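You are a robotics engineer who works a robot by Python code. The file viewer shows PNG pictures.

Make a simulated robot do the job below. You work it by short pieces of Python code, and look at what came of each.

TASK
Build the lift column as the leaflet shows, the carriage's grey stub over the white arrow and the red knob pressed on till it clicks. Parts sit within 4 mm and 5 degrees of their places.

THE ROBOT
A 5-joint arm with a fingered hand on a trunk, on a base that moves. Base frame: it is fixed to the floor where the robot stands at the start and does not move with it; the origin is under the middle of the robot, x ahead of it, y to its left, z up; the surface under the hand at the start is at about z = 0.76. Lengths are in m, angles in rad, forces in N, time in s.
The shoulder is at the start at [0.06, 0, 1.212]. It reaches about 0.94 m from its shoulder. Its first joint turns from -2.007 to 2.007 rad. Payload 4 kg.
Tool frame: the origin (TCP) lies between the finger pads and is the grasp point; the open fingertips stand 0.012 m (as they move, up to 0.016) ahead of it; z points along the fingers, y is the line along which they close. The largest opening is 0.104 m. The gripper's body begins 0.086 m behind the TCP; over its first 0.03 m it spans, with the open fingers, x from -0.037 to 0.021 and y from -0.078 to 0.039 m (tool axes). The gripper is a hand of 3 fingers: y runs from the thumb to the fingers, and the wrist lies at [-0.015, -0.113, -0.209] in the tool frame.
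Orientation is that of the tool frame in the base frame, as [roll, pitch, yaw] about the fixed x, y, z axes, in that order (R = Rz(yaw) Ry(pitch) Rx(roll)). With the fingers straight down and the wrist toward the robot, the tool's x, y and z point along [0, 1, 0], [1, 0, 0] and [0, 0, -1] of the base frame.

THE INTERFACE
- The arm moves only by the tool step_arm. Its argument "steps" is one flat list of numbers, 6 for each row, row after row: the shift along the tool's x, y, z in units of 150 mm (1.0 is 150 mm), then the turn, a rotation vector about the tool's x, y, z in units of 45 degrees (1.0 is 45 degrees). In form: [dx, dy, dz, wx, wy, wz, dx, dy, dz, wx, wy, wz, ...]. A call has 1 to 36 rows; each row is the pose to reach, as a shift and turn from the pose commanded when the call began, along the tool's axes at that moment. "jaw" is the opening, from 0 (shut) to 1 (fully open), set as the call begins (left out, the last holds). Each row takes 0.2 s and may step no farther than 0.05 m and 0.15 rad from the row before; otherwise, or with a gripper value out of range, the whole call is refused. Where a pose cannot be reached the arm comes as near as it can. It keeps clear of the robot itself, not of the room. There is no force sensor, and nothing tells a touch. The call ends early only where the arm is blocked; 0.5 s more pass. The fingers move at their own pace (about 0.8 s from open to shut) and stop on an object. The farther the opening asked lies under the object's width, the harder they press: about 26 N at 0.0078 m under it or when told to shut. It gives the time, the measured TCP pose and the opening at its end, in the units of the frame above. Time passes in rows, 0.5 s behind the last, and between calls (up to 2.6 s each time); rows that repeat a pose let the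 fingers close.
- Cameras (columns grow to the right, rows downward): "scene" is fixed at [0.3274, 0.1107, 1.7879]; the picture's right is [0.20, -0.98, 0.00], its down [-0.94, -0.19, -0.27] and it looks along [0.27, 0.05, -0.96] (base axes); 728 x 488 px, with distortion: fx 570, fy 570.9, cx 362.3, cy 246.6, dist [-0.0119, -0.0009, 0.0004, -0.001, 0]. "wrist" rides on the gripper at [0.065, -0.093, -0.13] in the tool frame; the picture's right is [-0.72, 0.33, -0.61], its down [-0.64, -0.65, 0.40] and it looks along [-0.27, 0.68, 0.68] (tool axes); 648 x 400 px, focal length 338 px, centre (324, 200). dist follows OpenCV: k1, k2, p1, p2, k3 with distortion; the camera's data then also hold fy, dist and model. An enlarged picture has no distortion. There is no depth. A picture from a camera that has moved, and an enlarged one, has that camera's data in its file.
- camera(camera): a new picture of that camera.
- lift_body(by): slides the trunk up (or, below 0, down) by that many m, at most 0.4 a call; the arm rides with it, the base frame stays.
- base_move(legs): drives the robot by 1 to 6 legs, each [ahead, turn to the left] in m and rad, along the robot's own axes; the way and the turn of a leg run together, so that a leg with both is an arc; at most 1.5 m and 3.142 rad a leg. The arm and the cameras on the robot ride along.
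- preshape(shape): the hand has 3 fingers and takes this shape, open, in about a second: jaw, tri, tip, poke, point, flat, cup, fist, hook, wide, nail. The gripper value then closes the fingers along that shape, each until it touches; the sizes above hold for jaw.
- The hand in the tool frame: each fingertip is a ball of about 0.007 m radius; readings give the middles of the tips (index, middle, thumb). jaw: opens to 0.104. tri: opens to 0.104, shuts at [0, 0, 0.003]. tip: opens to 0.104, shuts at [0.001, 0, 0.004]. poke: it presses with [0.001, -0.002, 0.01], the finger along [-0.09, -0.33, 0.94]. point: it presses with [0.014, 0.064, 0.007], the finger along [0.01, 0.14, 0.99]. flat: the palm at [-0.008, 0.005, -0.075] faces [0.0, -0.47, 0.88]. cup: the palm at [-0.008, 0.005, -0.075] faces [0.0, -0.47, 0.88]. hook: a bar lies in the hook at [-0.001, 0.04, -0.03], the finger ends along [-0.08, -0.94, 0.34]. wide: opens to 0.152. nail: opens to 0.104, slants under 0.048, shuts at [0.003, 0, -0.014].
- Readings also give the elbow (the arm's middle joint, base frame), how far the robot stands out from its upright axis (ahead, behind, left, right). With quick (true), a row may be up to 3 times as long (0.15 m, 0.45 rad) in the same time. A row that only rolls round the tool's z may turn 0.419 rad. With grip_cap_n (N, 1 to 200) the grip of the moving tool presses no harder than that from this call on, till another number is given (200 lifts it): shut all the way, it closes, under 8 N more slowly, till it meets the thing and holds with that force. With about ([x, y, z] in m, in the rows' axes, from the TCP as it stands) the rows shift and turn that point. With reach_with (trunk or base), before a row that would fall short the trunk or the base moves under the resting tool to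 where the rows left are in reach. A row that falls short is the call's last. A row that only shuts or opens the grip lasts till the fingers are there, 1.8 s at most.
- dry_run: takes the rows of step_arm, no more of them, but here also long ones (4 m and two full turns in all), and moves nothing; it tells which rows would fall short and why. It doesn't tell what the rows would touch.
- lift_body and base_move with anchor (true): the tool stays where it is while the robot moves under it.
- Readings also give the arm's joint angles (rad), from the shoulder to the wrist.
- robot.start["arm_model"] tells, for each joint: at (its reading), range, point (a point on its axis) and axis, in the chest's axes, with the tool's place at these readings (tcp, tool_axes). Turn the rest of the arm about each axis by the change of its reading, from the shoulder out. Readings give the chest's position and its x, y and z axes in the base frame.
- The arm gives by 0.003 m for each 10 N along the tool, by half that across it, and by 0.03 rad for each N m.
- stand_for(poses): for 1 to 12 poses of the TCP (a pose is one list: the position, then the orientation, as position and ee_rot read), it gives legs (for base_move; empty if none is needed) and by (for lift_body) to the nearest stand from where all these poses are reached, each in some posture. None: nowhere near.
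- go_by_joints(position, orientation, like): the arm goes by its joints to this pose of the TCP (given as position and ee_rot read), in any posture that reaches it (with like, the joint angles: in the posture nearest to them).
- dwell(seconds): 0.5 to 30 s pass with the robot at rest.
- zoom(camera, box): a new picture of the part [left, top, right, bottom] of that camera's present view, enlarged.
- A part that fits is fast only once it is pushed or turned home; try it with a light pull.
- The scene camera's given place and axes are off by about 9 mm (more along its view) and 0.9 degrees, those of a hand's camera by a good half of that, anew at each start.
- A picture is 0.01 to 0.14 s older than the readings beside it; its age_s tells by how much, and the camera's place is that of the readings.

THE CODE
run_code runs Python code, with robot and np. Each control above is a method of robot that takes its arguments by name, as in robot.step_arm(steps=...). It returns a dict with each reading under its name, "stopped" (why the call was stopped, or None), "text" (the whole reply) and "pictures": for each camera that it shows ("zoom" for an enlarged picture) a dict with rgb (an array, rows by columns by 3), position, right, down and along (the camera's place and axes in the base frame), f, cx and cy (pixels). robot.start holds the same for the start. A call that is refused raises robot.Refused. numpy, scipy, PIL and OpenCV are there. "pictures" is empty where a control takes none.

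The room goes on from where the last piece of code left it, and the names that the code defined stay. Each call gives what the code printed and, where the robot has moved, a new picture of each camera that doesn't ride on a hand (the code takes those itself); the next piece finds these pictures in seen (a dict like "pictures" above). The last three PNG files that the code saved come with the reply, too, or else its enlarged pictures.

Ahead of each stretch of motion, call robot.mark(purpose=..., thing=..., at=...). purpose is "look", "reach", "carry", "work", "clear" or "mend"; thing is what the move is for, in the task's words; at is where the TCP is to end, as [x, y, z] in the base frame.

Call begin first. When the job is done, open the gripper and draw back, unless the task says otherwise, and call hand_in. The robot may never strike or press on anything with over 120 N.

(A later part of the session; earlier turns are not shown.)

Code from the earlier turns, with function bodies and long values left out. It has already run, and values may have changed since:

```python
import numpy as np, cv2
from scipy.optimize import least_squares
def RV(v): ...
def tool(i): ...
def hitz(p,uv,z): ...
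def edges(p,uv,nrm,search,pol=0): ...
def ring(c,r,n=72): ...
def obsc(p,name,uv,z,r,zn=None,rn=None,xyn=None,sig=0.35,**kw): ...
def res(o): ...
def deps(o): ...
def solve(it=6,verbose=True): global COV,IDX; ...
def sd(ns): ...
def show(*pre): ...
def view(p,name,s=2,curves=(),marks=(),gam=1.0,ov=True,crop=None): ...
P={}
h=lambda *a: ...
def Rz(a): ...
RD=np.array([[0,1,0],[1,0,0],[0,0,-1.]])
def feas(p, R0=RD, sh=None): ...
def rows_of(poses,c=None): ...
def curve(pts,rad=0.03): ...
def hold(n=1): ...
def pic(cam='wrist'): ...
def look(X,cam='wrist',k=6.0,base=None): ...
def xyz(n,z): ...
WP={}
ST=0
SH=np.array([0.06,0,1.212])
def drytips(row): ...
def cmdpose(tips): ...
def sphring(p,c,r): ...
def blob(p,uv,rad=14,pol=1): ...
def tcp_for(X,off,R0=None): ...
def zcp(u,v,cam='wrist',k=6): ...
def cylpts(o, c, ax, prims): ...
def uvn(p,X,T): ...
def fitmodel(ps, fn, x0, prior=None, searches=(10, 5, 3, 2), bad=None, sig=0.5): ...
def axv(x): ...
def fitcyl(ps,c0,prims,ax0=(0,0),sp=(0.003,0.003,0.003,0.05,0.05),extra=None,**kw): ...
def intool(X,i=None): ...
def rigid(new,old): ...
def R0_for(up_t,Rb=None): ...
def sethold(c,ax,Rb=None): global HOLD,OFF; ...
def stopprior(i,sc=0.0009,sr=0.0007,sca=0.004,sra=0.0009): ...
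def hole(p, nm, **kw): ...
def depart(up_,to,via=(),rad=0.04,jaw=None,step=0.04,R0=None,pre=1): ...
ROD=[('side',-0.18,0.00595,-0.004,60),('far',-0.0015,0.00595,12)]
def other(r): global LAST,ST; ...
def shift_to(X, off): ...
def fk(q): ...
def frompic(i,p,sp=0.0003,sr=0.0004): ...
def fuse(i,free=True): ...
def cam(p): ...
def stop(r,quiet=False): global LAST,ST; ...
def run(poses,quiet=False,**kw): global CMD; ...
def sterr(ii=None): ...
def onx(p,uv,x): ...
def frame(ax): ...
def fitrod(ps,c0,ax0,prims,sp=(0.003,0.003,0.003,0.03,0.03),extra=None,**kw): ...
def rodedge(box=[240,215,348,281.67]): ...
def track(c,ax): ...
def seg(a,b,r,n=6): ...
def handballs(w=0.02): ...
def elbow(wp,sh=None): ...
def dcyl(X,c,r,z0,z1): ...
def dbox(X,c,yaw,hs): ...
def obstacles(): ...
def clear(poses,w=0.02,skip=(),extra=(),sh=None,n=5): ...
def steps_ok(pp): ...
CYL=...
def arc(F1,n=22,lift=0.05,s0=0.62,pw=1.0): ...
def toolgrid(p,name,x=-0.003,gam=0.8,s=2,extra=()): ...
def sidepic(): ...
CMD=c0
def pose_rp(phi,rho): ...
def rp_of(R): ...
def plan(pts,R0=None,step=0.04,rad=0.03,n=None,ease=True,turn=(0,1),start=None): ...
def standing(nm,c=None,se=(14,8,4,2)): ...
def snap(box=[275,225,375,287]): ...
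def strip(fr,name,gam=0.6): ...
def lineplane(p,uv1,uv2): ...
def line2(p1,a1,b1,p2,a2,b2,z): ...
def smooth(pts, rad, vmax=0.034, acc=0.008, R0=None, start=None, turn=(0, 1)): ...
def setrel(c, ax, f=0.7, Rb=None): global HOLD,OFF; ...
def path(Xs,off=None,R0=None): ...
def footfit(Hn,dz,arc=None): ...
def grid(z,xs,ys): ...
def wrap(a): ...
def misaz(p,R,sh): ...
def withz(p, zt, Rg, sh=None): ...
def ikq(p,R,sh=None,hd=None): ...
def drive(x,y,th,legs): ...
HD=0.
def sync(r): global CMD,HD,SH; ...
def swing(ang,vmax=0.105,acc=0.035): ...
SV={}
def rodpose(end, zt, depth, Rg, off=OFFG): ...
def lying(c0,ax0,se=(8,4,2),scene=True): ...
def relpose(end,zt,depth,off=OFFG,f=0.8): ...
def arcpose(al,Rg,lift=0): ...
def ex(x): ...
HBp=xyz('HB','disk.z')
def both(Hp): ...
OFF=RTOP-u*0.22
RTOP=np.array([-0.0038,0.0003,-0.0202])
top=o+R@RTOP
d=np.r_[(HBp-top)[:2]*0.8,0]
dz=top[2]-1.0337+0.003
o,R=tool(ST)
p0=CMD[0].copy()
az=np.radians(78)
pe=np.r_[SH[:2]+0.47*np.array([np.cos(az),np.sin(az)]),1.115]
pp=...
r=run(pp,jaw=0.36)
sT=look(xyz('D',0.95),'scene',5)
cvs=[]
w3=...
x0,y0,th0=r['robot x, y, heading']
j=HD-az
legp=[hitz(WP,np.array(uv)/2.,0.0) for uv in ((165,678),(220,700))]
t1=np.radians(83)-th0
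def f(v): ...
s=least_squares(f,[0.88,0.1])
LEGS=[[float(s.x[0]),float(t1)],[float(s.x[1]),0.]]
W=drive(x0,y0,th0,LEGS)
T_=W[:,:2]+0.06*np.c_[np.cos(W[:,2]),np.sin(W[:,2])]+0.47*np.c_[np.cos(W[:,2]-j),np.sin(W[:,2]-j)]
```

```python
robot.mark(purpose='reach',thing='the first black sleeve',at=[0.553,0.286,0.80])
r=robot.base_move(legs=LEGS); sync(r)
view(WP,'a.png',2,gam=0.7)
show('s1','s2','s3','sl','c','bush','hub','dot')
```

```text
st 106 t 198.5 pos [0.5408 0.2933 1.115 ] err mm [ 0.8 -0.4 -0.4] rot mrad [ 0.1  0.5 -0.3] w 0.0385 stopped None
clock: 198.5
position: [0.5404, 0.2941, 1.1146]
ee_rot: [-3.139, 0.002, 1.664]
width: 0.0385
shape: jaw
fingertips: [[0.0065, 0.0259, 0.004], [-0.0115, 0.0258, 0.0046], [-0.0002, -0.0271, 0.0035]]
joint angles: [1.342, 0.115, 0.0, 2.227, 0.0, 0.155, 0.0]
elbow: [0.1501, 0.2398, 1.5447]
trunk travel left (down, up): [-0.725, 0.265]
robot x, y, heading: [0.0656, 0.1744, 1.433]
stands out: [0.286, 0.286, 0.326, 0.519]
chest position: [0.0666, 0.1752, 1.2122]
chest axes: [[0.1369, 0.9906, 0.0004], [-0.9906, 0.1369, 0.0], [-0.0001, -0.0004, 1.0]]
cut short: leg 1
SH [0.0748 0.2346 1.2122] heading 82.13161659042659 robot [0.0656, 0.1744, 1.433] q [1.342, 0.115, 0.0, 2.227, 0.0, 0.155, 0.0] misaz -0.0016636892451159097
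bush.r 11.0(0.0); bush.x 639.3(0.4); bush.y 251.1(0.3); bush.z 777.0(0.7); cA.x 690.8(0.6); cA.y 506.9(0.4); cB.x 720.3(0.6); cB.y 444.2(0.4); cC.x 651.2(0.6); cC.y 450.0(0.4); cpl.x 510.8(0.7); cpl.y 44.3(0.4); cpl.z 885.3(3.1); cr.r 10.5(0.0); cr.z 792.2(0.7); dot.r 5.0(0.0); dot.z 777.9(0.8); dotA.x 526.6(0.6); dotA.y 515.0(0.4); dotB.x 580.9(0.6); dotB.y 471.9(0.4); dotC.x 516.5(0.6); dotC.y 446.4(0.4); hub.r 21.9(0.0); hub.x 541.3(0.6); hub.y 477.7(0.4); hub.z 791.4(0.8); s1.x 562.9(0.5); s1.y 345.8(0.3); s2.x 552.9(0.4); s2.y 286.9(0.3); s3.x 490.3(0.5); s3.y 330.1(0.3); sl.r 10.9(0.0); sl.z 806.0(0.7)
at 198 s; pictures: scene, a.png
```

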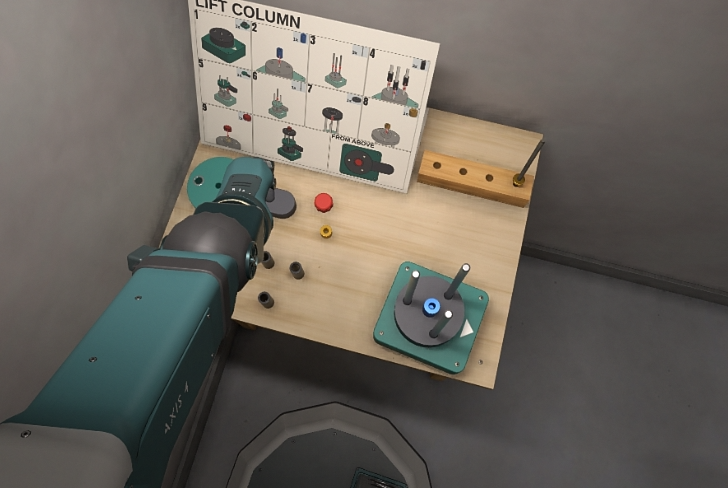

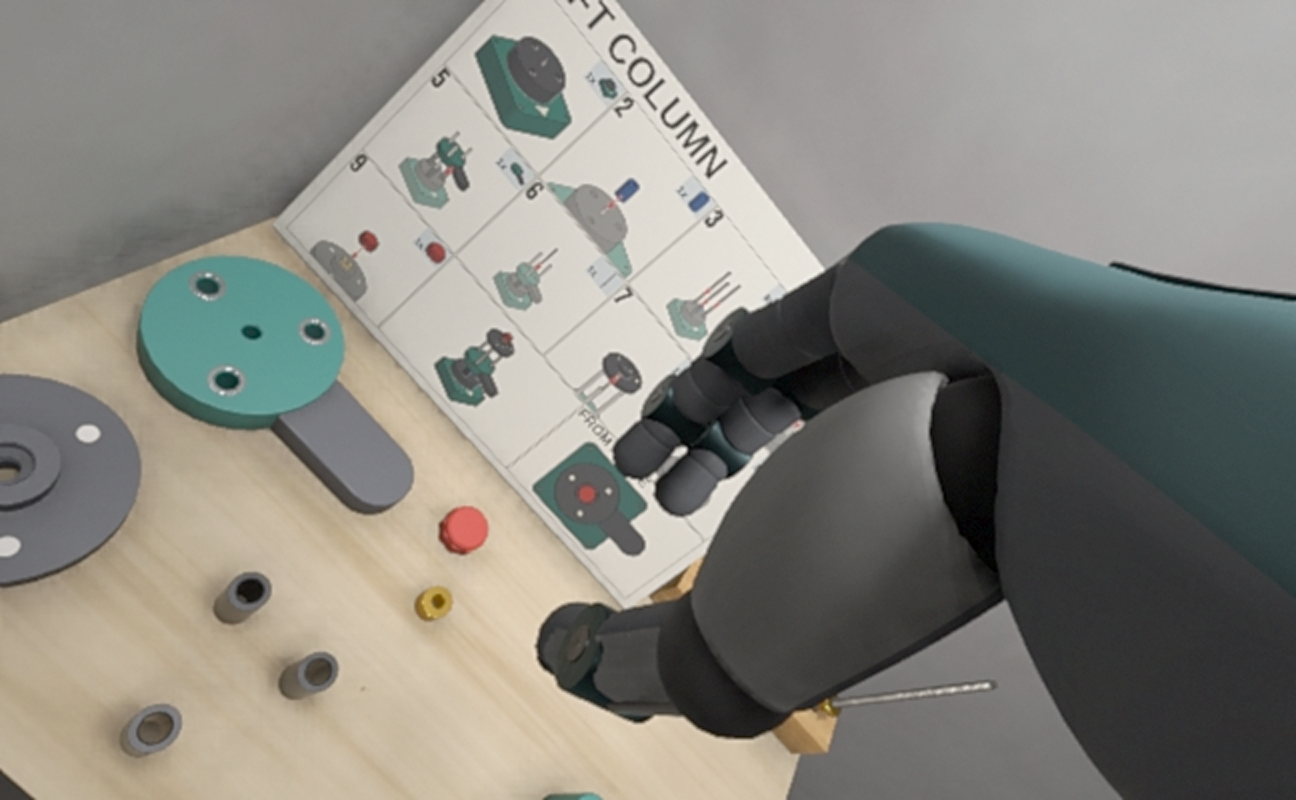

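```python
for n in ('s1','s2','s3'):
    w=look(xyz(n,'sl.z'),'wrist',6); obsc(w,n,None,P['sl.z'],0.0109,zn='sl.z',rn='sl.r',search=5); obsc(SV['s_sl'],n,None,P['sl.z'],0.0109,zn='sl.z',rn='sl.r',search=3)
wc=look([0.687,0.467,0.792],'wrist',4)
for n in ('cA','cB','cC'): obsc(wc,n,None,P['cr.z'],0.0105,zn='cr.z',rn='cr.r',search=5)
solve(); show('s1','s2','s3','sl','cA','cB','cC','cr','T')
view(wc,'a.png',2,gam=0.8)
view(zcp(400,75,'scene',6),'b.png',2,gam=1); view(zcp(255,95,'scene',6),'c.png',2,gam=1)
```

```text
s1       wrist [0.5641 0.3459 0.806 ] r 10.97 rms 0.29 n 55 0.76
s1       scene [0.563  0.3459 0.806 ] r 10.90 rms 0.40 n 64 0.89
s2       wrist [0.5542 0.287  0.806 ] r 10.86 rms 0.35 n 60 0.83
s2       scene [0.5531 0.287  0.806 ] r 10.87 rms 0.38 n 62 0.86
s3       wrist [0.4914 0.3303 0.806 ] r 10.99 rms 0.14 n 60 0.83
s3       scene [0.4905 0.3302 0.806 ] r 10.86 rms 0.38 n 63 0.88
cA       wrist [0.6921 0.507  0.7922] r 10.52 rms 0.20 n 72 1.00
cB       wrist [0.7215 0.4443 0.7922] r 10.54 rms 0.22 n 72 1.00
cC       wrist [0.6525 0.4502 0.7922] r 10.38 rms 0.28 n 72 1.00
chi [('cB', 'w0', 4.3), ('cC', 's0', 4.5), ('s1', 's0', 3.1), ('s2', 'w0', 3.1), ('s3', 'w0', 3.5), ('bush', 's0', 3.2), ('scr', 's0', 3.4), ('scr', 'w0', 3.1), ('s3', 's1', 3.3), ('blue', 'w2', 4.6), ('GC', 's4', 3.1), ('s1', 's89', 3.3), ('s2', 'w106', 4.4), ('s2', 's89', 4.0), ('s3', 's89', 4.0)]
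scene [-1.3991  2.9572  1.1051 14.956  -6.8796 25.2504] +- [0.7147 0.7732 0.8367 0.7354 0.668  0.9456]
wrist [ 2.8062 -0.6041  4.5202  3.8707  2.2071 -6.7057] +- [0.3691 0.3461 0.6207 0.7915 0.6461 0.7879]
T 761.5(0.7); cA.x 691.3(0.6); cA.y 506.9(0.4); cB.x 720.6(0.5); cB.y 444.1(0.4); cC.x 651.6(0.5); cC.y 450.0(0.4); cr.r 10.5(0.0); cr.z 792.1(0.7); s1.x 563.2(0.4); s1.y 345.8(0.3); s2.x 553.2(0.4); s2.y 287.0(0.3); s3.x 490.7(0.4); s3.y 330.2(0.3); sl.r 10.9(0.0); sl.z 806.0(0.7)
at 198 s; pictures: a.png, b.png, c.png
```

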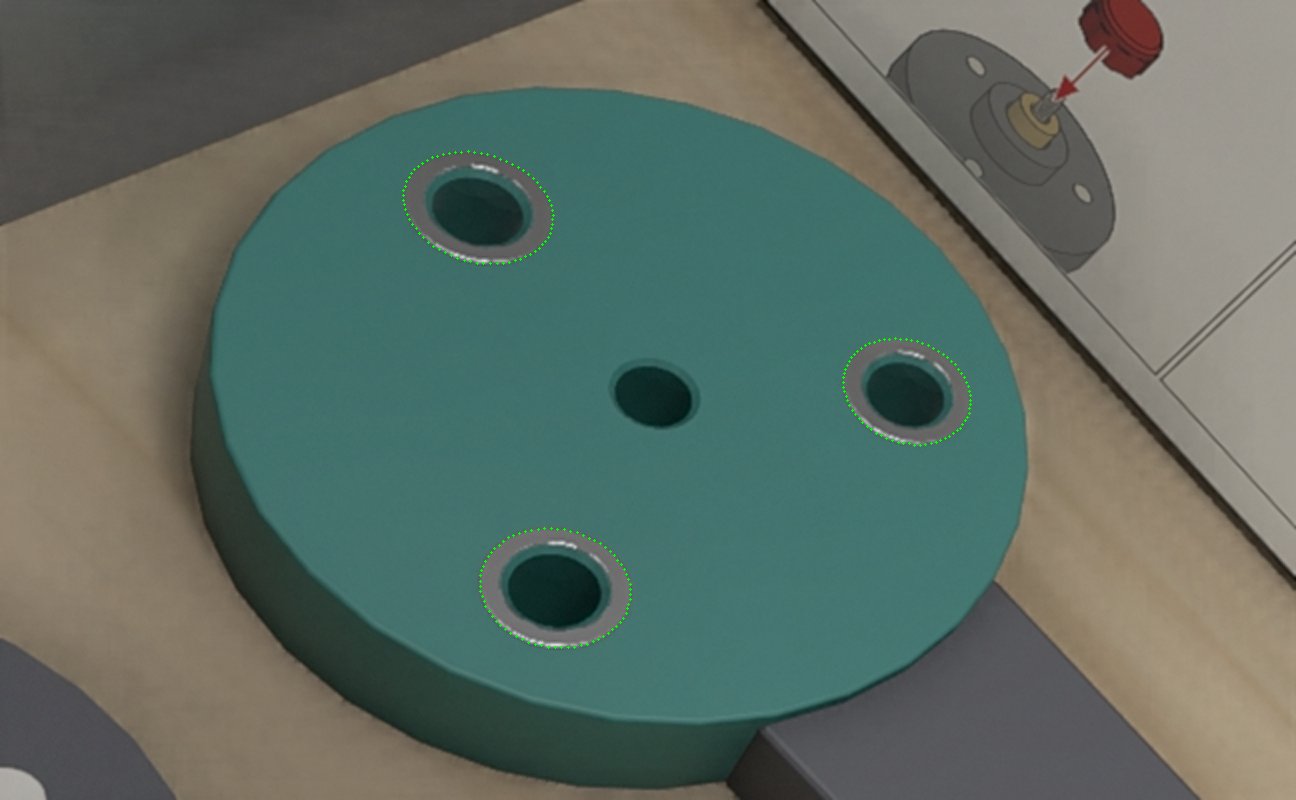

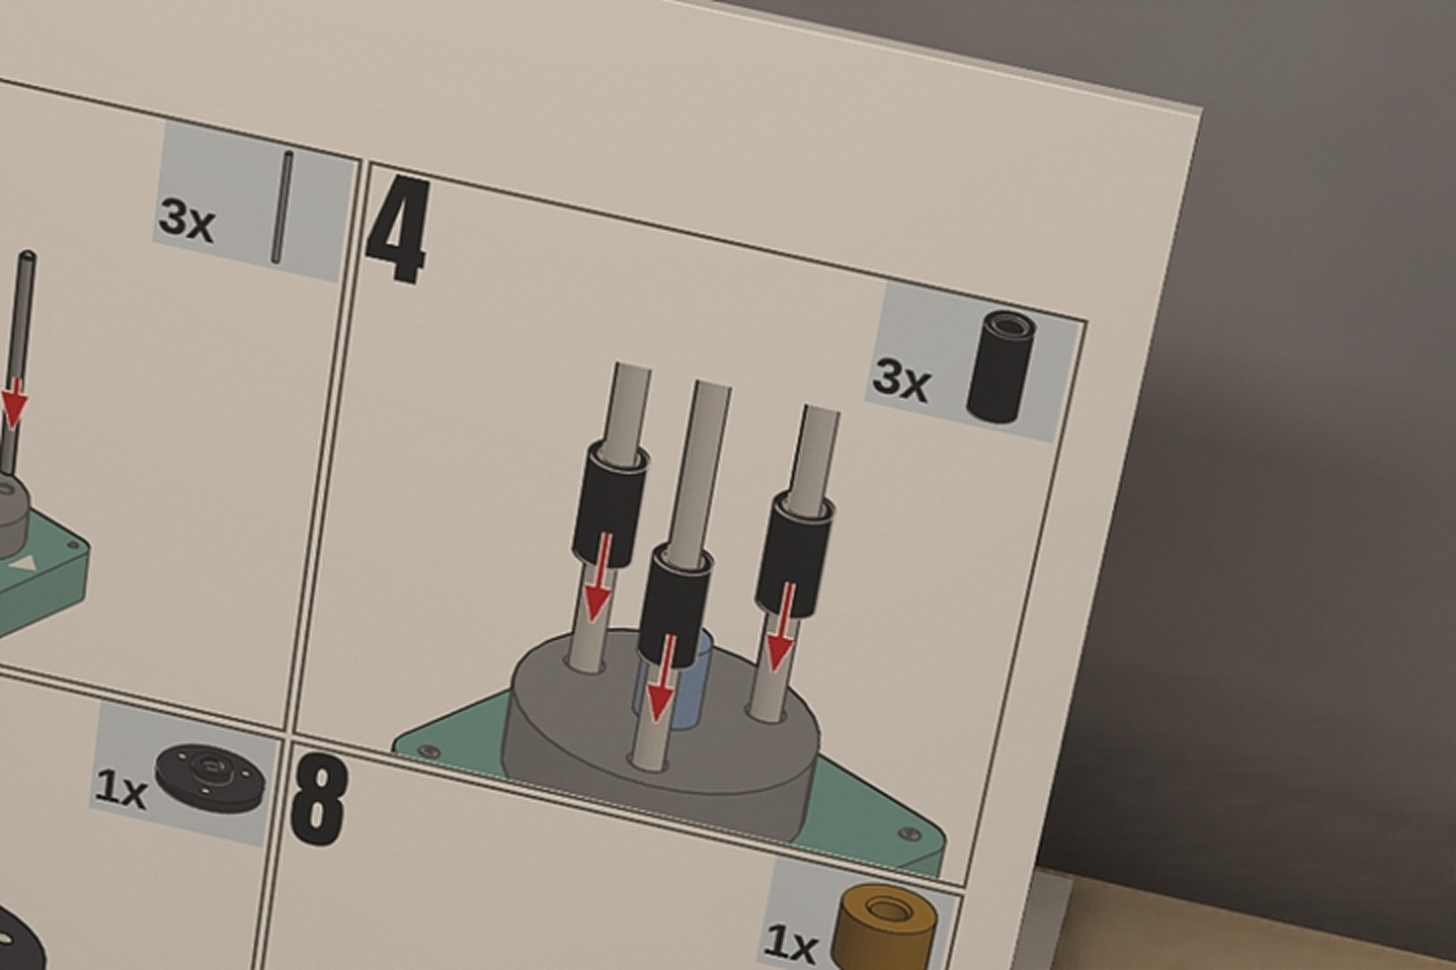

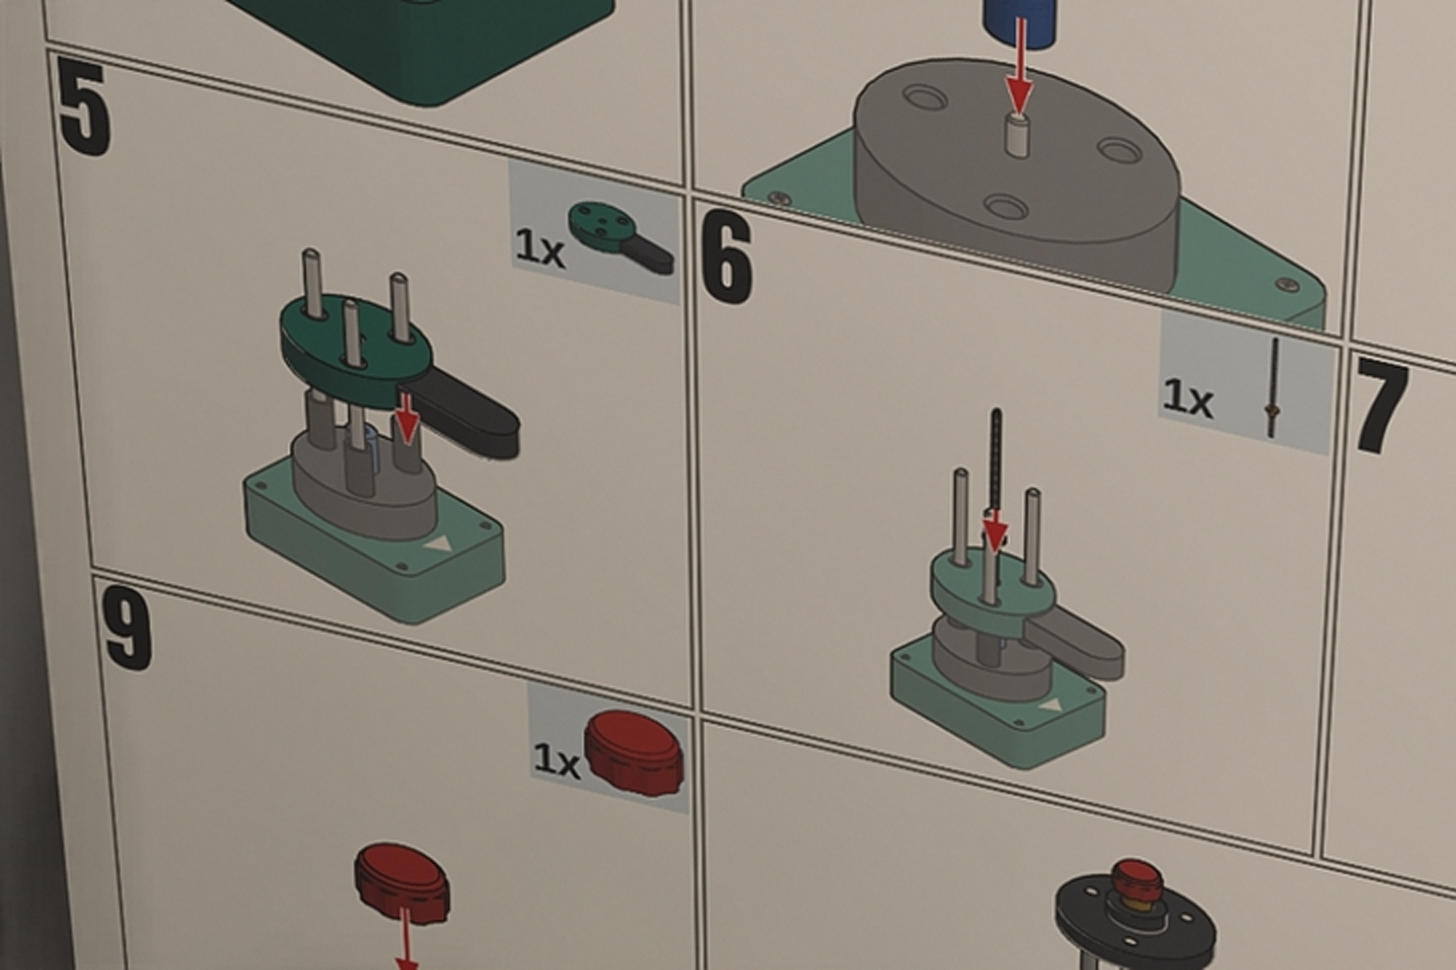

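```python
def lean(beta):
    # pinch axis level, fingers leaning by beta; the up axis in the tool is (sin b,0,-cos b)
    return RD@RV([0,beta,0])
print(lean(0.3).T@np.array([0,0,1.]))
def mind(poses,w,keys,sh=None):
    O=obstacles(); HB=handballs(w); best=(9,)
    for p,R in poses:
        for nm,c,r in HB:
            for k in keys:
                d=O[k](p+R@c)-r
                if d<best[0]: best=(d,nm,k)
    return best
for n in 'ABC':
    CYL['rod'+n]=(xyz('H'+n,0),0.006,0.8,1.0344)
for n in 'ABC':
    for b in (0,20,30,40,-20,-30,-40):
        R0=lean(np.radians(b)); out=[]
        for z in (1.0,0.98,0.96,0.93,0.90,0.888):
            p=tcp_for(xyz('H'+n,z),[-0.0025,0.001,0],R0); R=feas(p,R0)
            d=mind([(p,R)],0.034,['rodA','rodB','rodC']); out.append('%d%s%s'%(round(d[0]*1e3),d[1][0],d[2][-1]))
        print(n,b,out,'q1 %.2f'%ikq(p,R)[0])
```

```text
[ 0.2955  0.     -0.9553]
A 0 ['11fA', '11fA', '-8pA', '-27pA', '-27pA', '-27pA'] q1 1.79
A 20 ['10fA', '10fA', '0pC', '-5pC', '-5pC', '-5pC'] q1 1.82
A 30 ['10fA', '-1pC', '-16pC', '-17pC', '-17pC', '-17pC'] q1 1.83
A 40 ['-2fC', '-12fC', '-17pC', '-17pC', '-17pC', '-17pC'] q1 1.84
A -20 ['10fA', '10fA', '-1pA', '-7pA', '-7pA', '-7pA'] q1 1.75
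A -30 ['10fA', '10fA', '10fA', '8pA', '8pA', '8pA'] q1 1.73
A -40 ['9fA', '9fA', '9fA', '9fA', '9fA', '9fA'] q1 1.72
B 0 ['11fB', '9tC', '-8pB', '-27pB', '-27pB', '-31wC'] q1 1.89
B 20 ['10fB', '3tC', '-6tC', '-15tC', '-24pC', '-24pC'] q1 1.93
B 30 ['9tC', '-3tC', '-16tC', '-25tC', '-25tC', '-25tC'] q1 1.93
B 40 ['3tC', '-11tC', '-21tC', '-21tC', '-21tC', '-21tC'] q1 1.94
B -20 ['8tC', '3tC', '-1pB', '-7pB', '-14wC', '-19wC'] q1 1.86
B -30 ['3tC', '-1tC', '-4pA', '-14pA', '-14pA', '-14pA'] q1 1.84
B -40 ['-3tC', '-6pA', '-21pA', '-26pA', '-26pA', '-26pA'] q1 1.83
C 0 ['11fC', '11fC', '-8pC', '-27pC', '-27pC', '-27pC'] q1 1.93
C 20 ['10fC', '10fC', '6pC', '3pC', '3pC', '3pC'] q1 1.97
C 30 ['10fC', '10fC', '10fC', '10fC', '10fC', '10fC'] q1 1.98
C 40 ['9fC', '9fC', '9fC', '9fC', '9fC', '9fC'] q1 1.98
C -20 ['10fC', '10fC', '-1pC', '-7pC', '-7pC', '-7pC'] q1 1.89
C -30 ['9fA', '9fA', '9fA', '8pC', '8pC', '8pC'] q1 1.87
C -40 ['9fC', '9fC', '9fC', '9fC', '9fC', '9fC'] q1 1.86
at 198 s; pictures: none, as the robot has not moved
```

```python
for n in ('s1','s2','s3'): CYL[n]=(xyz(n,0),0.011,0.76,0.806)
CYL['car']=([0.6878,0.467],0.058,0.76,0.792); CYL['plate']=(xyz('hub',0),0.056,0.76,0.778); CYL['hub']=(xyz('hub',0),0.022,0.76,0.792)
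GS=np.array([-0.0022,0.0008,-0.007])
SLV=[('full',0,0.0109,36),('side',-0.043,0.0109,-0.002,20),('near',-0.045,0.0109,18)]
HOLD=RD.copy()
def sleeve(c0,ax0=(0,0),se=(8,4,2),sp=(0.002,0.002,0.001,0.03,0.03),name='a.png'):
    w=look(np.array(c0)+[0,0,-0.018],'wrist',4)
    c,ax,cv=fitcyl([w],c0,SLV,ax0=ax0,sp=sp,searches=se); print('sleeve top',c,ax,'tool',intool(c)*1e3); view(w,name,2,curves=cv,gam=0.6); return c,ax
pe=tcp_for(xyz('s2','sl.z'),GS,RD)
pp=smooth([pe+[0,0,0.08],pe],0.04,vmax=0.045,acc=0.012,R0=RD)
print(len(pp),steps_ok(pp)); clear(pp,0.038)
robot.mark(purpose='reach',thing='the first black sleeve',at=[float(x) for x in pe])
r=run(pp); c,ax=sleeve(xyz('s2','sl.z'),sp=(0.002,0.002,0.0007,0.003,0.003))
```

```text
11 (np.float64(0.04234770019374572), np.float64(0.002237982469964888))
clear [(('fing', 's2'), 8, 9), (('thumb', 's2'), 8, 10), (('fing', 'table'), 26, 10), (('thumb', 'table'), 27, 10), (('fing', 's1'), 32, 9)]
st 107 t 200.9 pos [0.5529 0.2882 0.7988] err mm [ 0.6 -0.9 -0.2] rot mrad [-0.4 -1.5 -0.5] w 0.0385 stopped None
fit: n 88 inl 71 rms px 0.41 sd [0.0806 0.0523 0.1014 1.0128 0.9345]
sleeve top [0.554  0.2869 0.8058] [-0.003  -0.0001  1.    ] tool [-1.4058  1.0516 -7.0672]
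at 201 s; pictures: scene, a.png
```

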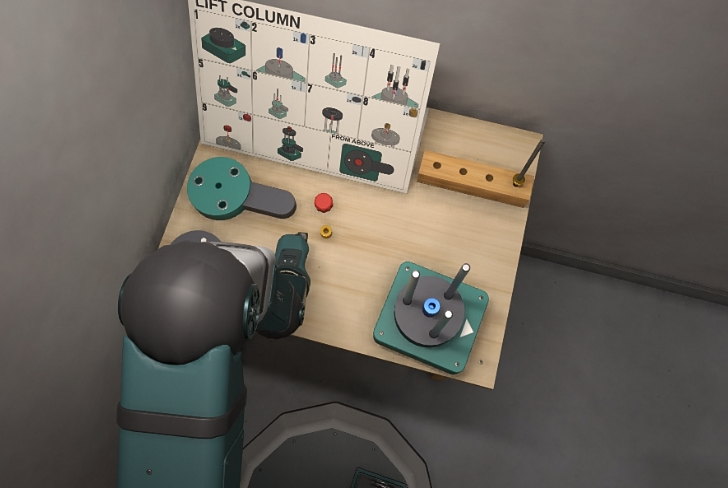

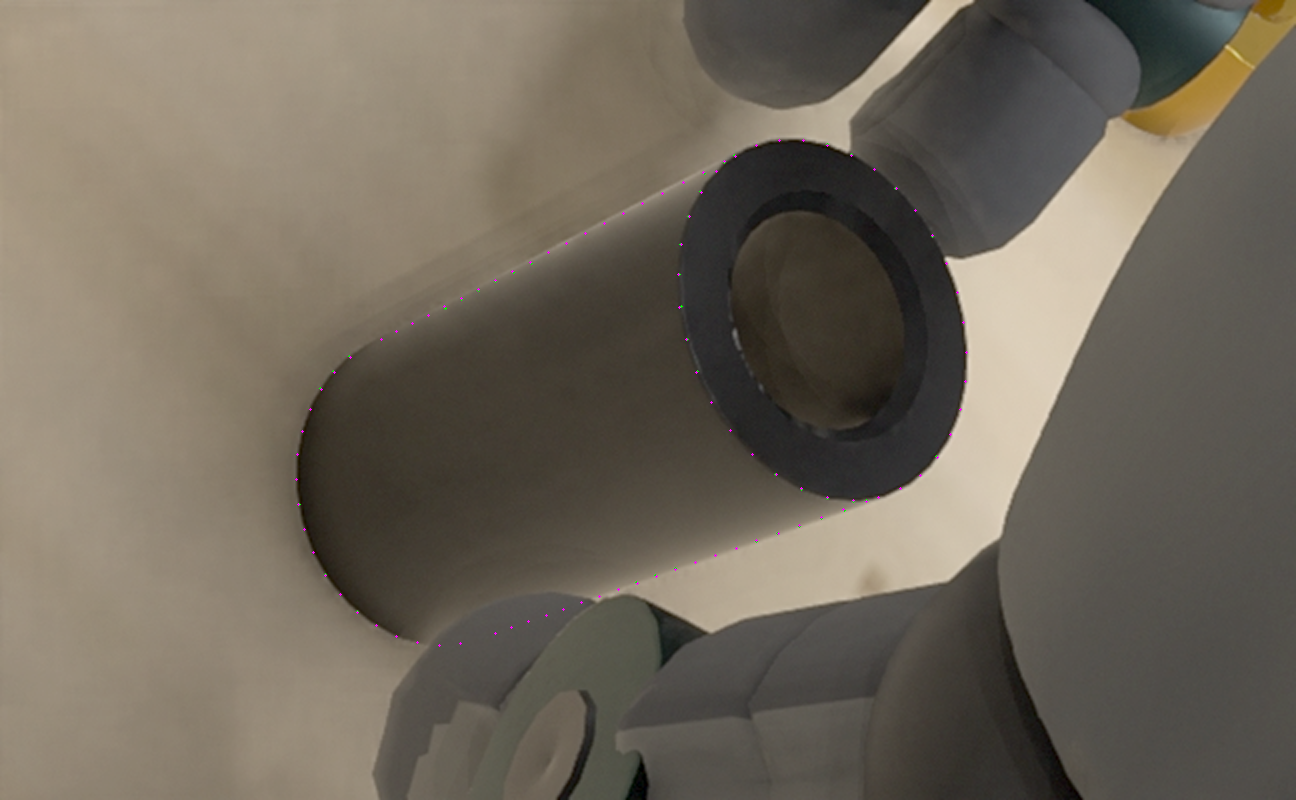

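```python
r=run(hold(1),jaw=0,grip_cap_n=10); print(r['fingertips'])
c,ax=sleeve(c,sp=(0.002,0.002,0.0007,0.03,0.03))
```

```text
st 108 t 202.4 pos [0.5527 0.2882 0.7989] err mm [ 0.4 -0.9 -0. ] rot mrad [-0.4 -1.4 -0.5] w 0.0175 stopped None
[[0.0063, 0.0149, 0.0042], [-0.0107, 0.0127, 0.0032], [0.0001, -0.017, 0.0035]]
fit: n 75 inl 62 rms px 0.44 sd [0.1027 0.0577 0.1309 1.2133 0.9431]
sleeve top [0.5523 0.2877 0.8061] [0.0006 0.0204 0.9998] tool [-0.5109 -0.3957 -7.1998]
at 202 s; pictures: scene, a.png
```

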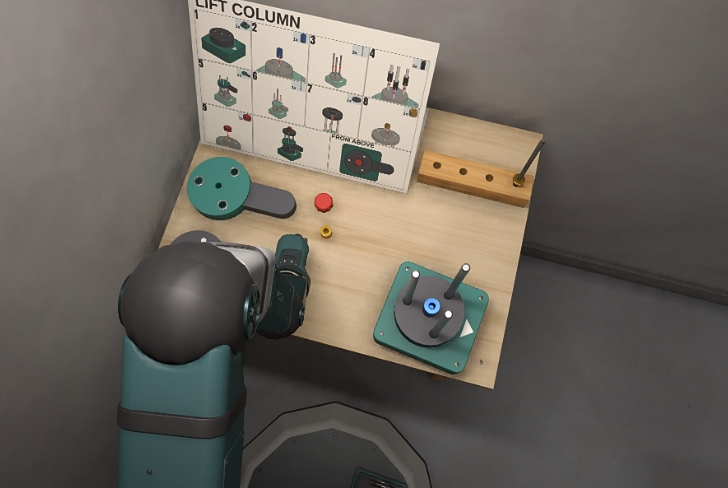

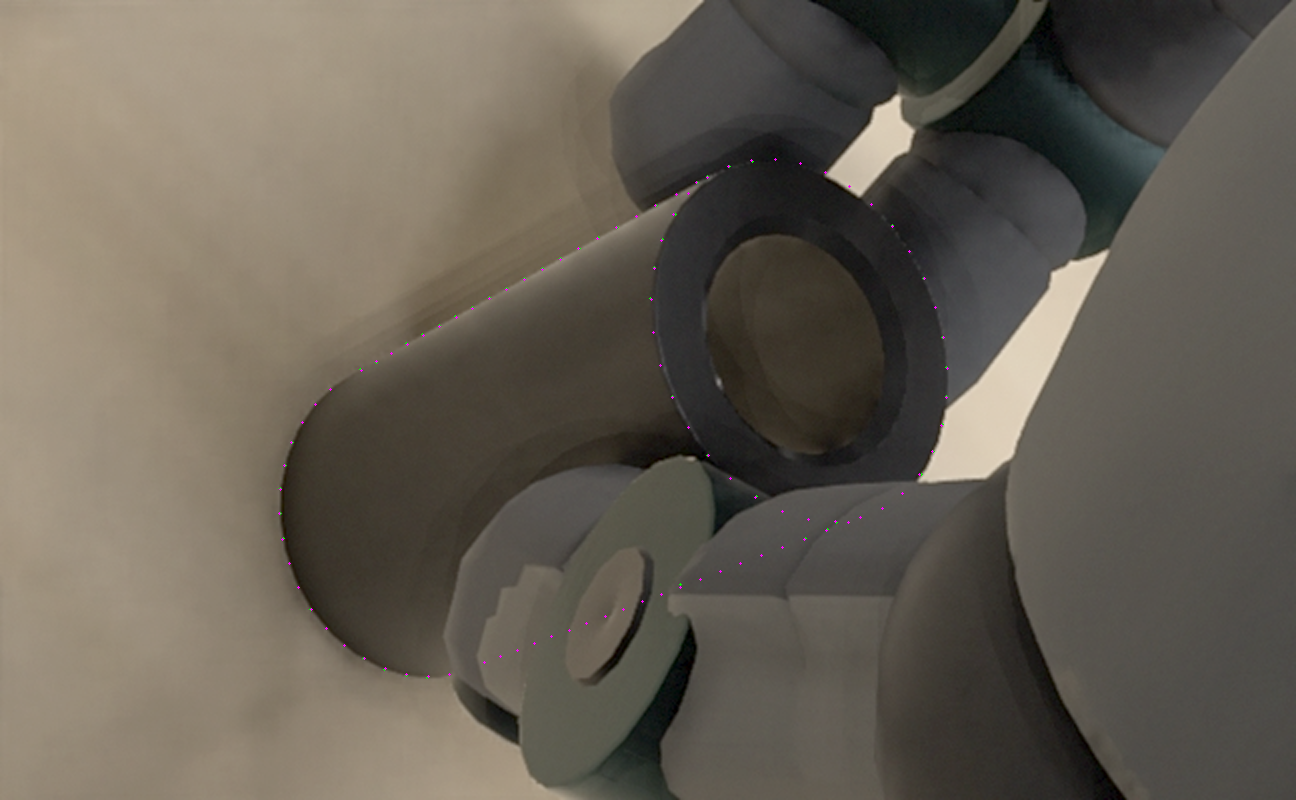

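```python
CYL.pop('s2')
def carry_sleeve(c,ax,n,label):
    global pe
    setrel(c-ax*0.045,ax,0.3)
    t=xyz('H'+n,1.0344); pe=tcp_for(t+[0,0,0.005],OFF); p0=CMD[0]; d=(pe-p0)*[1,1,0]; d/=np.linalg.norm(d)
    pp=smooth([p0+[0,0,0.07],np.r_[(p0+d*0.075)[:2],pe[2]+0.022],pe-d*0.012+[0,0,0.018],pe],[0.04,0.09,0.02],vmax=0.045,acc=0.012)
    ex_=[('sleeve',*q) for q in seg(OFF-[0,0,0.008],OFF-[0,0,0.04],0.0125,4)]
    print(len(pp),steps_ok(pp)); clear(pp[2:-3],0.02,extra=ex_)
    assert robot.dry_run(steps=rows_of(pp))['text'].startswith('every row')
    robot.mark(purpose='carry',thing=label,at=[float(x) for x in pe])
    r=run(pp); print(r['fingertips'],r['joint angles'])
RODL=[('side',-0.17,0.00595,-0.012,60)]
def over_rod(n):
    o,R=tool(ST); t=xyz('H'+n,1.0344); u=(HOLD.T@np.array([0,0,1.])); a0=R@u
    c,ax=sleeve(o+R@OFF+a0*0.045,ax0=a0[:2],sp=(0.001,0.001,0.0005,0.02,0.02))
    w1=look(t+[0,0,-0.04],'wrist',5); w2=look(t+[0,0,-0.14],'wrist',6)
    ct,at,cv=fitcyl([w1,w2],t,RODL,sp=(0.001,0.001,0.0001,0.002,0.002),searches=(8,4,2))
    b=c-ax*0.045; print('rod top',ct,(ct-t)*1e3,'sleeve bottom - rod top',(b-ct)*1e3)
    view(w1,'b.png',2,curves=[cv[0],ring(ct,0.0045),ring(b,0.0109)],gam=0.6); return b,ax,ct
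carry_sleeve(c,ax,'B','the first black sleeve onto its rod')
b,ax,ct=over_rod('B')
```

```text
OFF [-1.6903 -0.4499 37.799 ] up [ 0.02    0.0032 -0.9998]
15 (np.float64(0.04277644807970227), np.float64(0.08868770567715314))
clear [(('sleeve', 'rodA'), 28, 9), (('sleeve', 'rodB'), 37, 9), (('sleeve', 's1'), 42, 0), (('thumb', 'rodA'), 51, 9), (('sleeve', 'table'), 53, 0)]
st 109 t 205.9 pos [0.5429 0.0186 1.0775] err mm [1.7 0.3 0.3] rot mrad [ 4.2  2.2 -2.9] w 0.0169 stopped None
[[0.0063, 0.0135, 0.0032], [-0.0124, 0.012, 0.0043], [0.0001, -0.0156, 0.0028]] [1.897, 0.302, 0.0, 2.107, 0.0, 0.087, 0.038]
fit: n 78 inl 64 rms px 0.38 sd [0.0574 0.0892 0.1172 0.9677 1.0751]
sleeve top [0.5423 0.0175 1.0851] [ 0.002  -0.0158  0.9999] tool [-1.0902 -0.0493 -7.5938]
fit: n 208 inl 203 rms px 0.30 sd [0.0758 0.1465 0.1    0.6804 1.3142]
rod top [0.5411 0.0176 1.0344] [ 0.5966  0.002  -0.    ] sleeve bottom - rod top [1.0575 0.6337 5.7037]
at 206 s; pictures: scene, a.png, b.png
```

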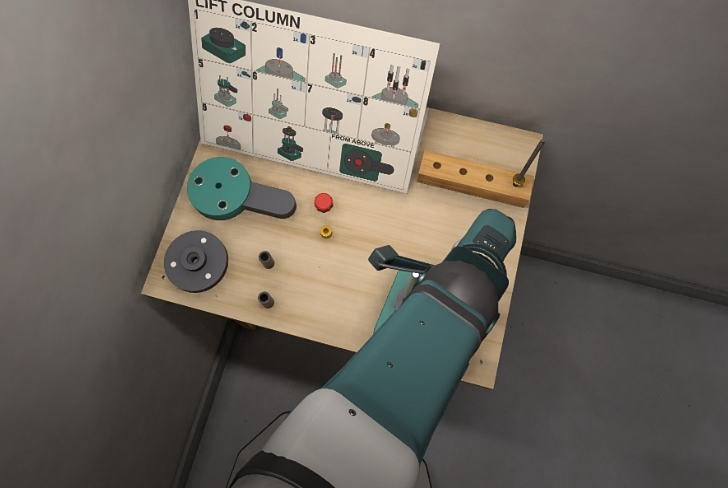

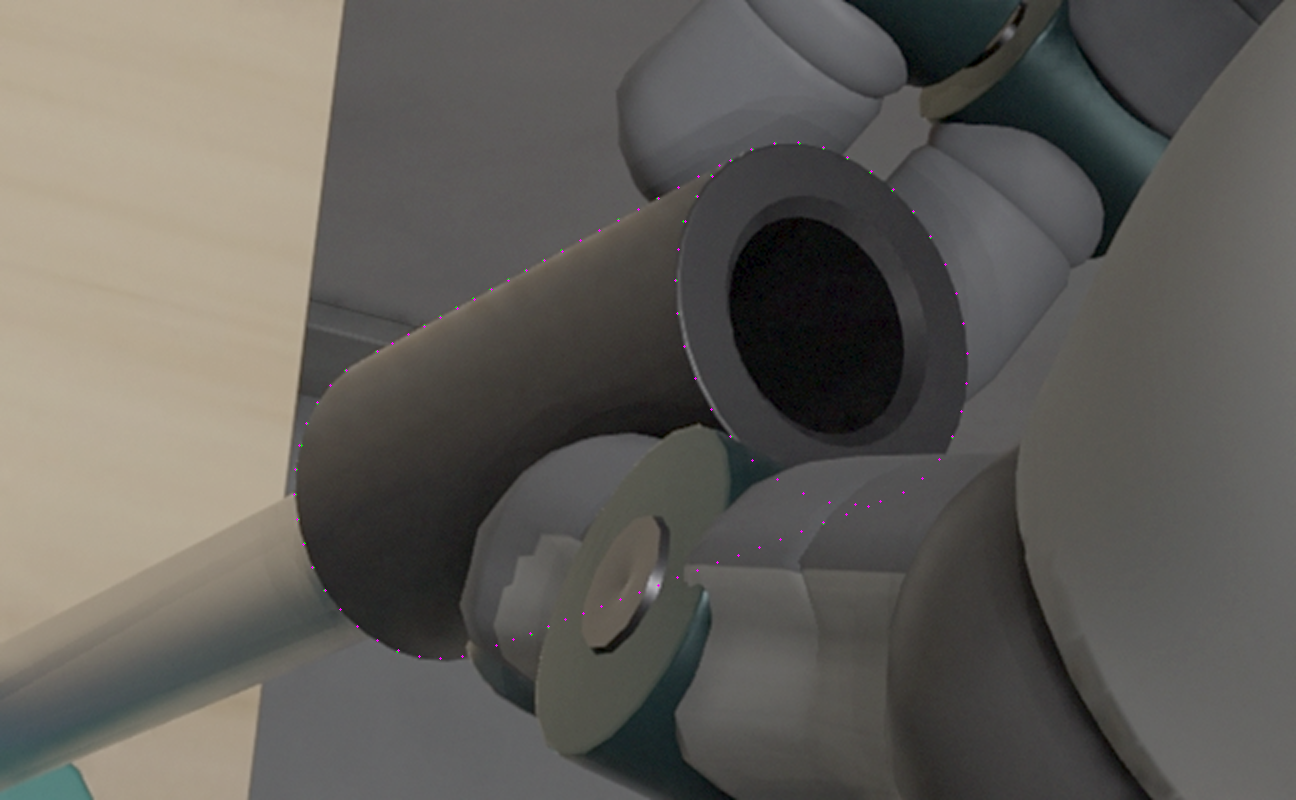

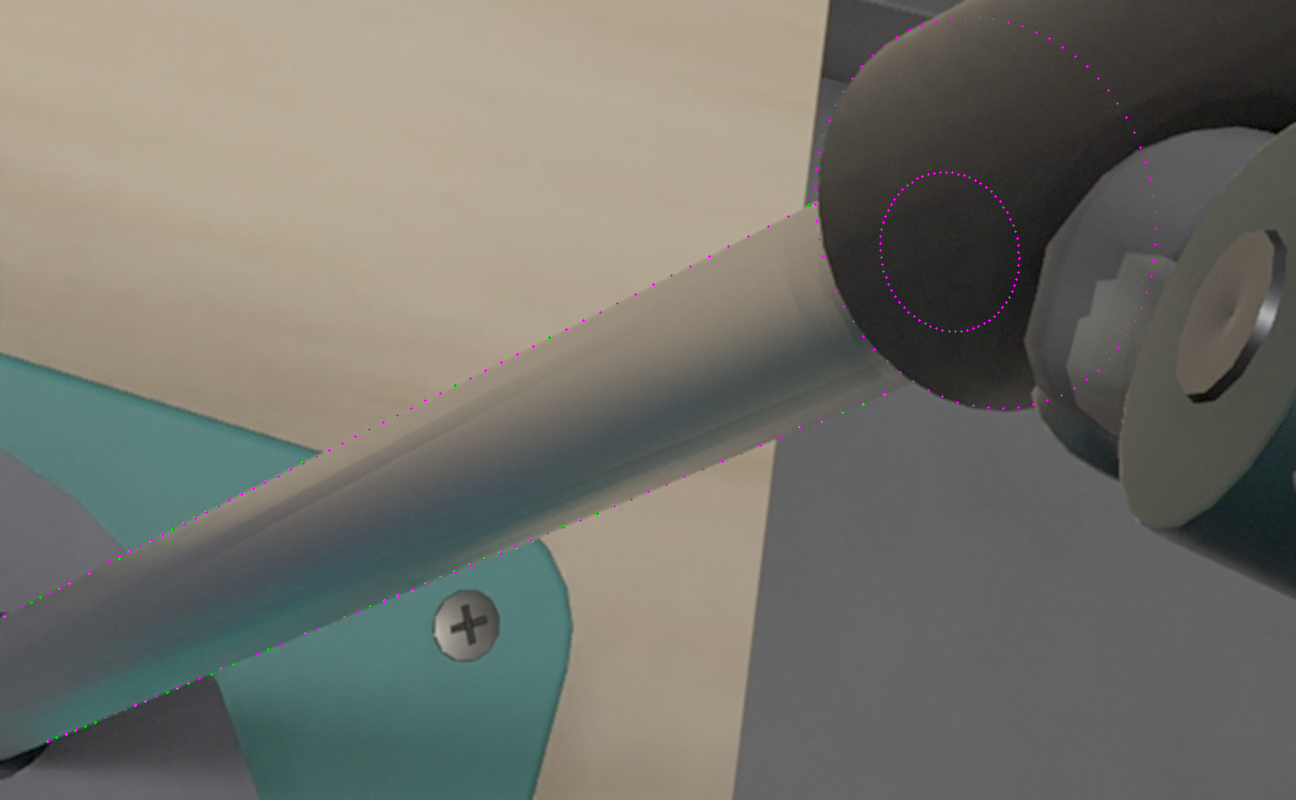

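```python
def thread(b,ax,ct,zend,label):
    setrel(b,ax,0.6)
    t=ct.copy(); pp=path([t+[0,0,z] for z in (0.003,0.0005,-0.002,-0.005,-0.009)])
    pf=tcp_for(t,OFF); pf[2]=zend
    robot.mark(purpose='carry',thing=label,at=[float(x) for x in pf])
    r=run(pp); e=tool(ST)[0]-CMD[0]
    o,R=tool(ST); a0=R@(HOLD.T@np.array([0,0,1.])); c,ax=sleeve(o+R@OFF+a0*0.045,ax0=a0[:2],sp=(0.001,0.001,0.002,0.02,0.02))
    if e[2]>0.0015 or abs(c[2]-0.045-(t[2]-0.009))>0.002: print('NOT ON'); return False
    pp=smooth([pf],0.01,vmax=0.022,acc=0.008); r=run(pp); print(r['fingertips'])
    view(look(tool(ST)[0]+[0,0,0.01],'wrist',2.5),'b.png',2,gam=0.6); return True
ok=thread(b,ax,ct,0.996,'the first black sleeve down its rod')
```

```text
OFF [-0.8103  0.2516 37.2365] up [ 0.008   0.0109 -0.9999]
st 110 t 207.4 pos [0.541  0.0185 1.0624] err mm [ 0.2  0.1 -0.2] rot mrad [ 0.7 -1.4 -2.3] w 0.0163 stopped None
fit: n 77 inl 67 rms px 0.48 sd [0.0624 0.0964 0.1281 0.9913 1.1236]
sleeve top [0.5402 0.0173 1.07  ] [-0.0067 -0.0189  0.9998] tool [-1.386  -0.0363 -7.6153]
st 111 t 208.8 pos [0.541  0.018  0.9957] err mm [ 0.2 -0.3 -0.3] rot mrad [ 1.4 -0.3 -2.2] w 0.0163 stopped None
[[0.0063, 0.0135, 0.0032], [-0.011, 0.0136, 0.0039], [-0.0011, -0.0158, 0.0031]]
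at 209 s; pictures: scene, a.png, b.png
```

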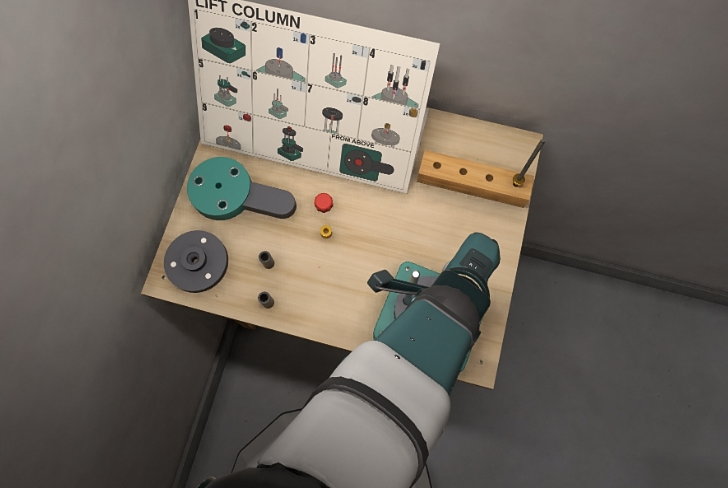

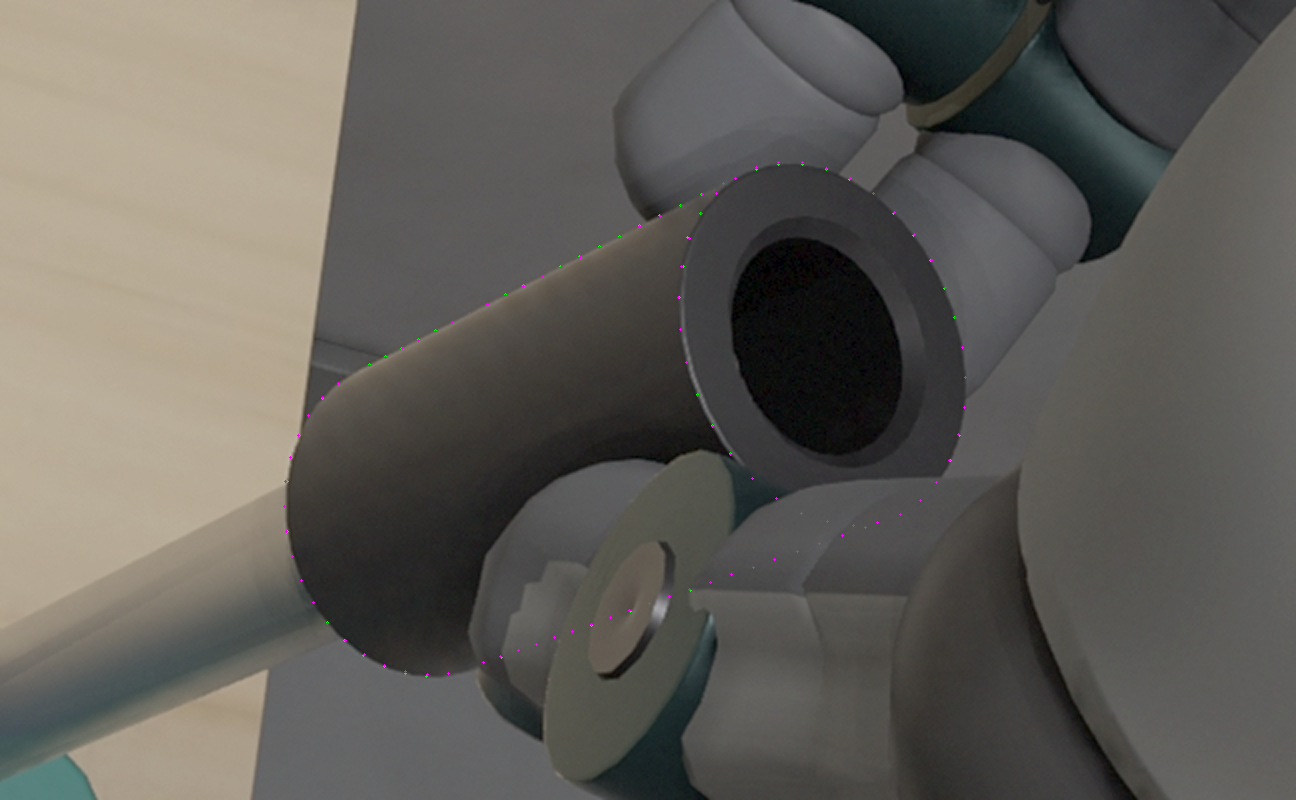

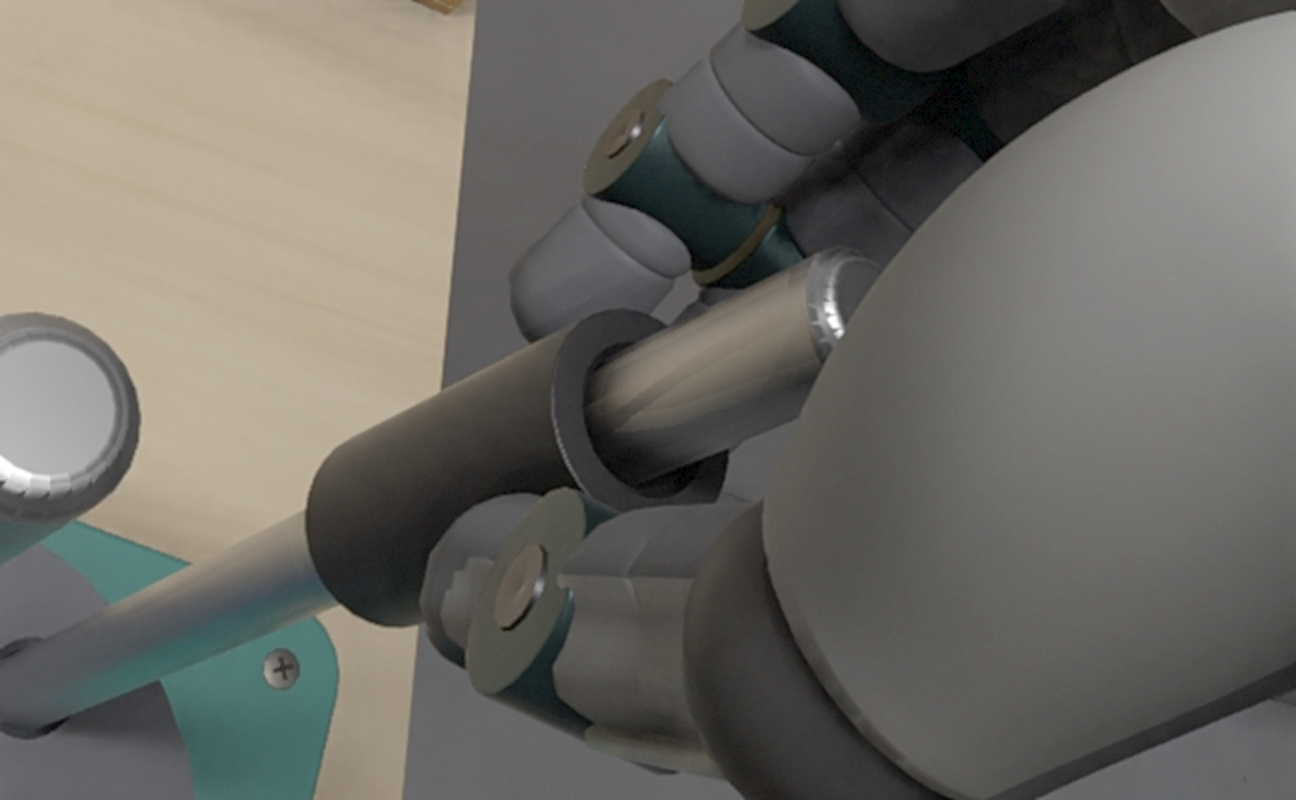

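```python
def leave_to(pe,jaw,label,nxt,w=0.036,above=0.08):
    p0=CMD[0].copy(); d=(pe-p0)*[1,1,0]; L=np.linalg.norm(d); d/=L; up=np.r_[p0[:2],1.058]
    pp=hold(2)+smooth([up],0.01,vmax=0.03,acc=0.012)[:-1]
    pq=smooth([np.r_[p0[:2],1.085],np.r_[(p0+d*min(0.19,L*0.7))[:2],1.075],pe+[0,0,above],pe],[0.03,0.08,0.04],vmax=0.045,acc=0.012,R0=RD)
    pp=hold(2)+pq
    print(len(pp),steps_ok(pp)); clear(pp,w,n=7)
    assert robot.dry_run(steps=rows_of(pp))['text'].startswith('every row')
    k=2+int(np.argmax([p[2]>1.055 for p,R in pq]))
    return pp,k
pe=tcp_for(xyz('s1','sl.z'),GS,RD)
pp,k=leave_to(pe,0.36,'','')
print(k,[np.round(p*1e3) for p,R in pp[:k+3]])
```

```text
19 (np.float64(0.04266998480289383), np.float64(0.08706491401714803))
clear [(('fing', 's1'), 7, 18), (('thumb', 's1'), 7, 17), (('thumb', 'rodB'), 11, 0), (('thumb', 'rodC'), 12, 0), (('fing', 'rodB'), 12, 3), (('thumb', 's3'), 23, 18), (('fing', 'table'), 26, 18)]
5 [array([541.,  18., 996.]), array([541.,  18., 996.]), array([ 541.,   18., 1004.]), array([ 541.,   18., 1023.]), array([ 541.,   18., 1054.]), array([ 542.,   41., 1083.]), array([ 545.,   84., 1082.]), array([ 548.,  126., 1079.])]
at 209 s; pictures: scene
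```

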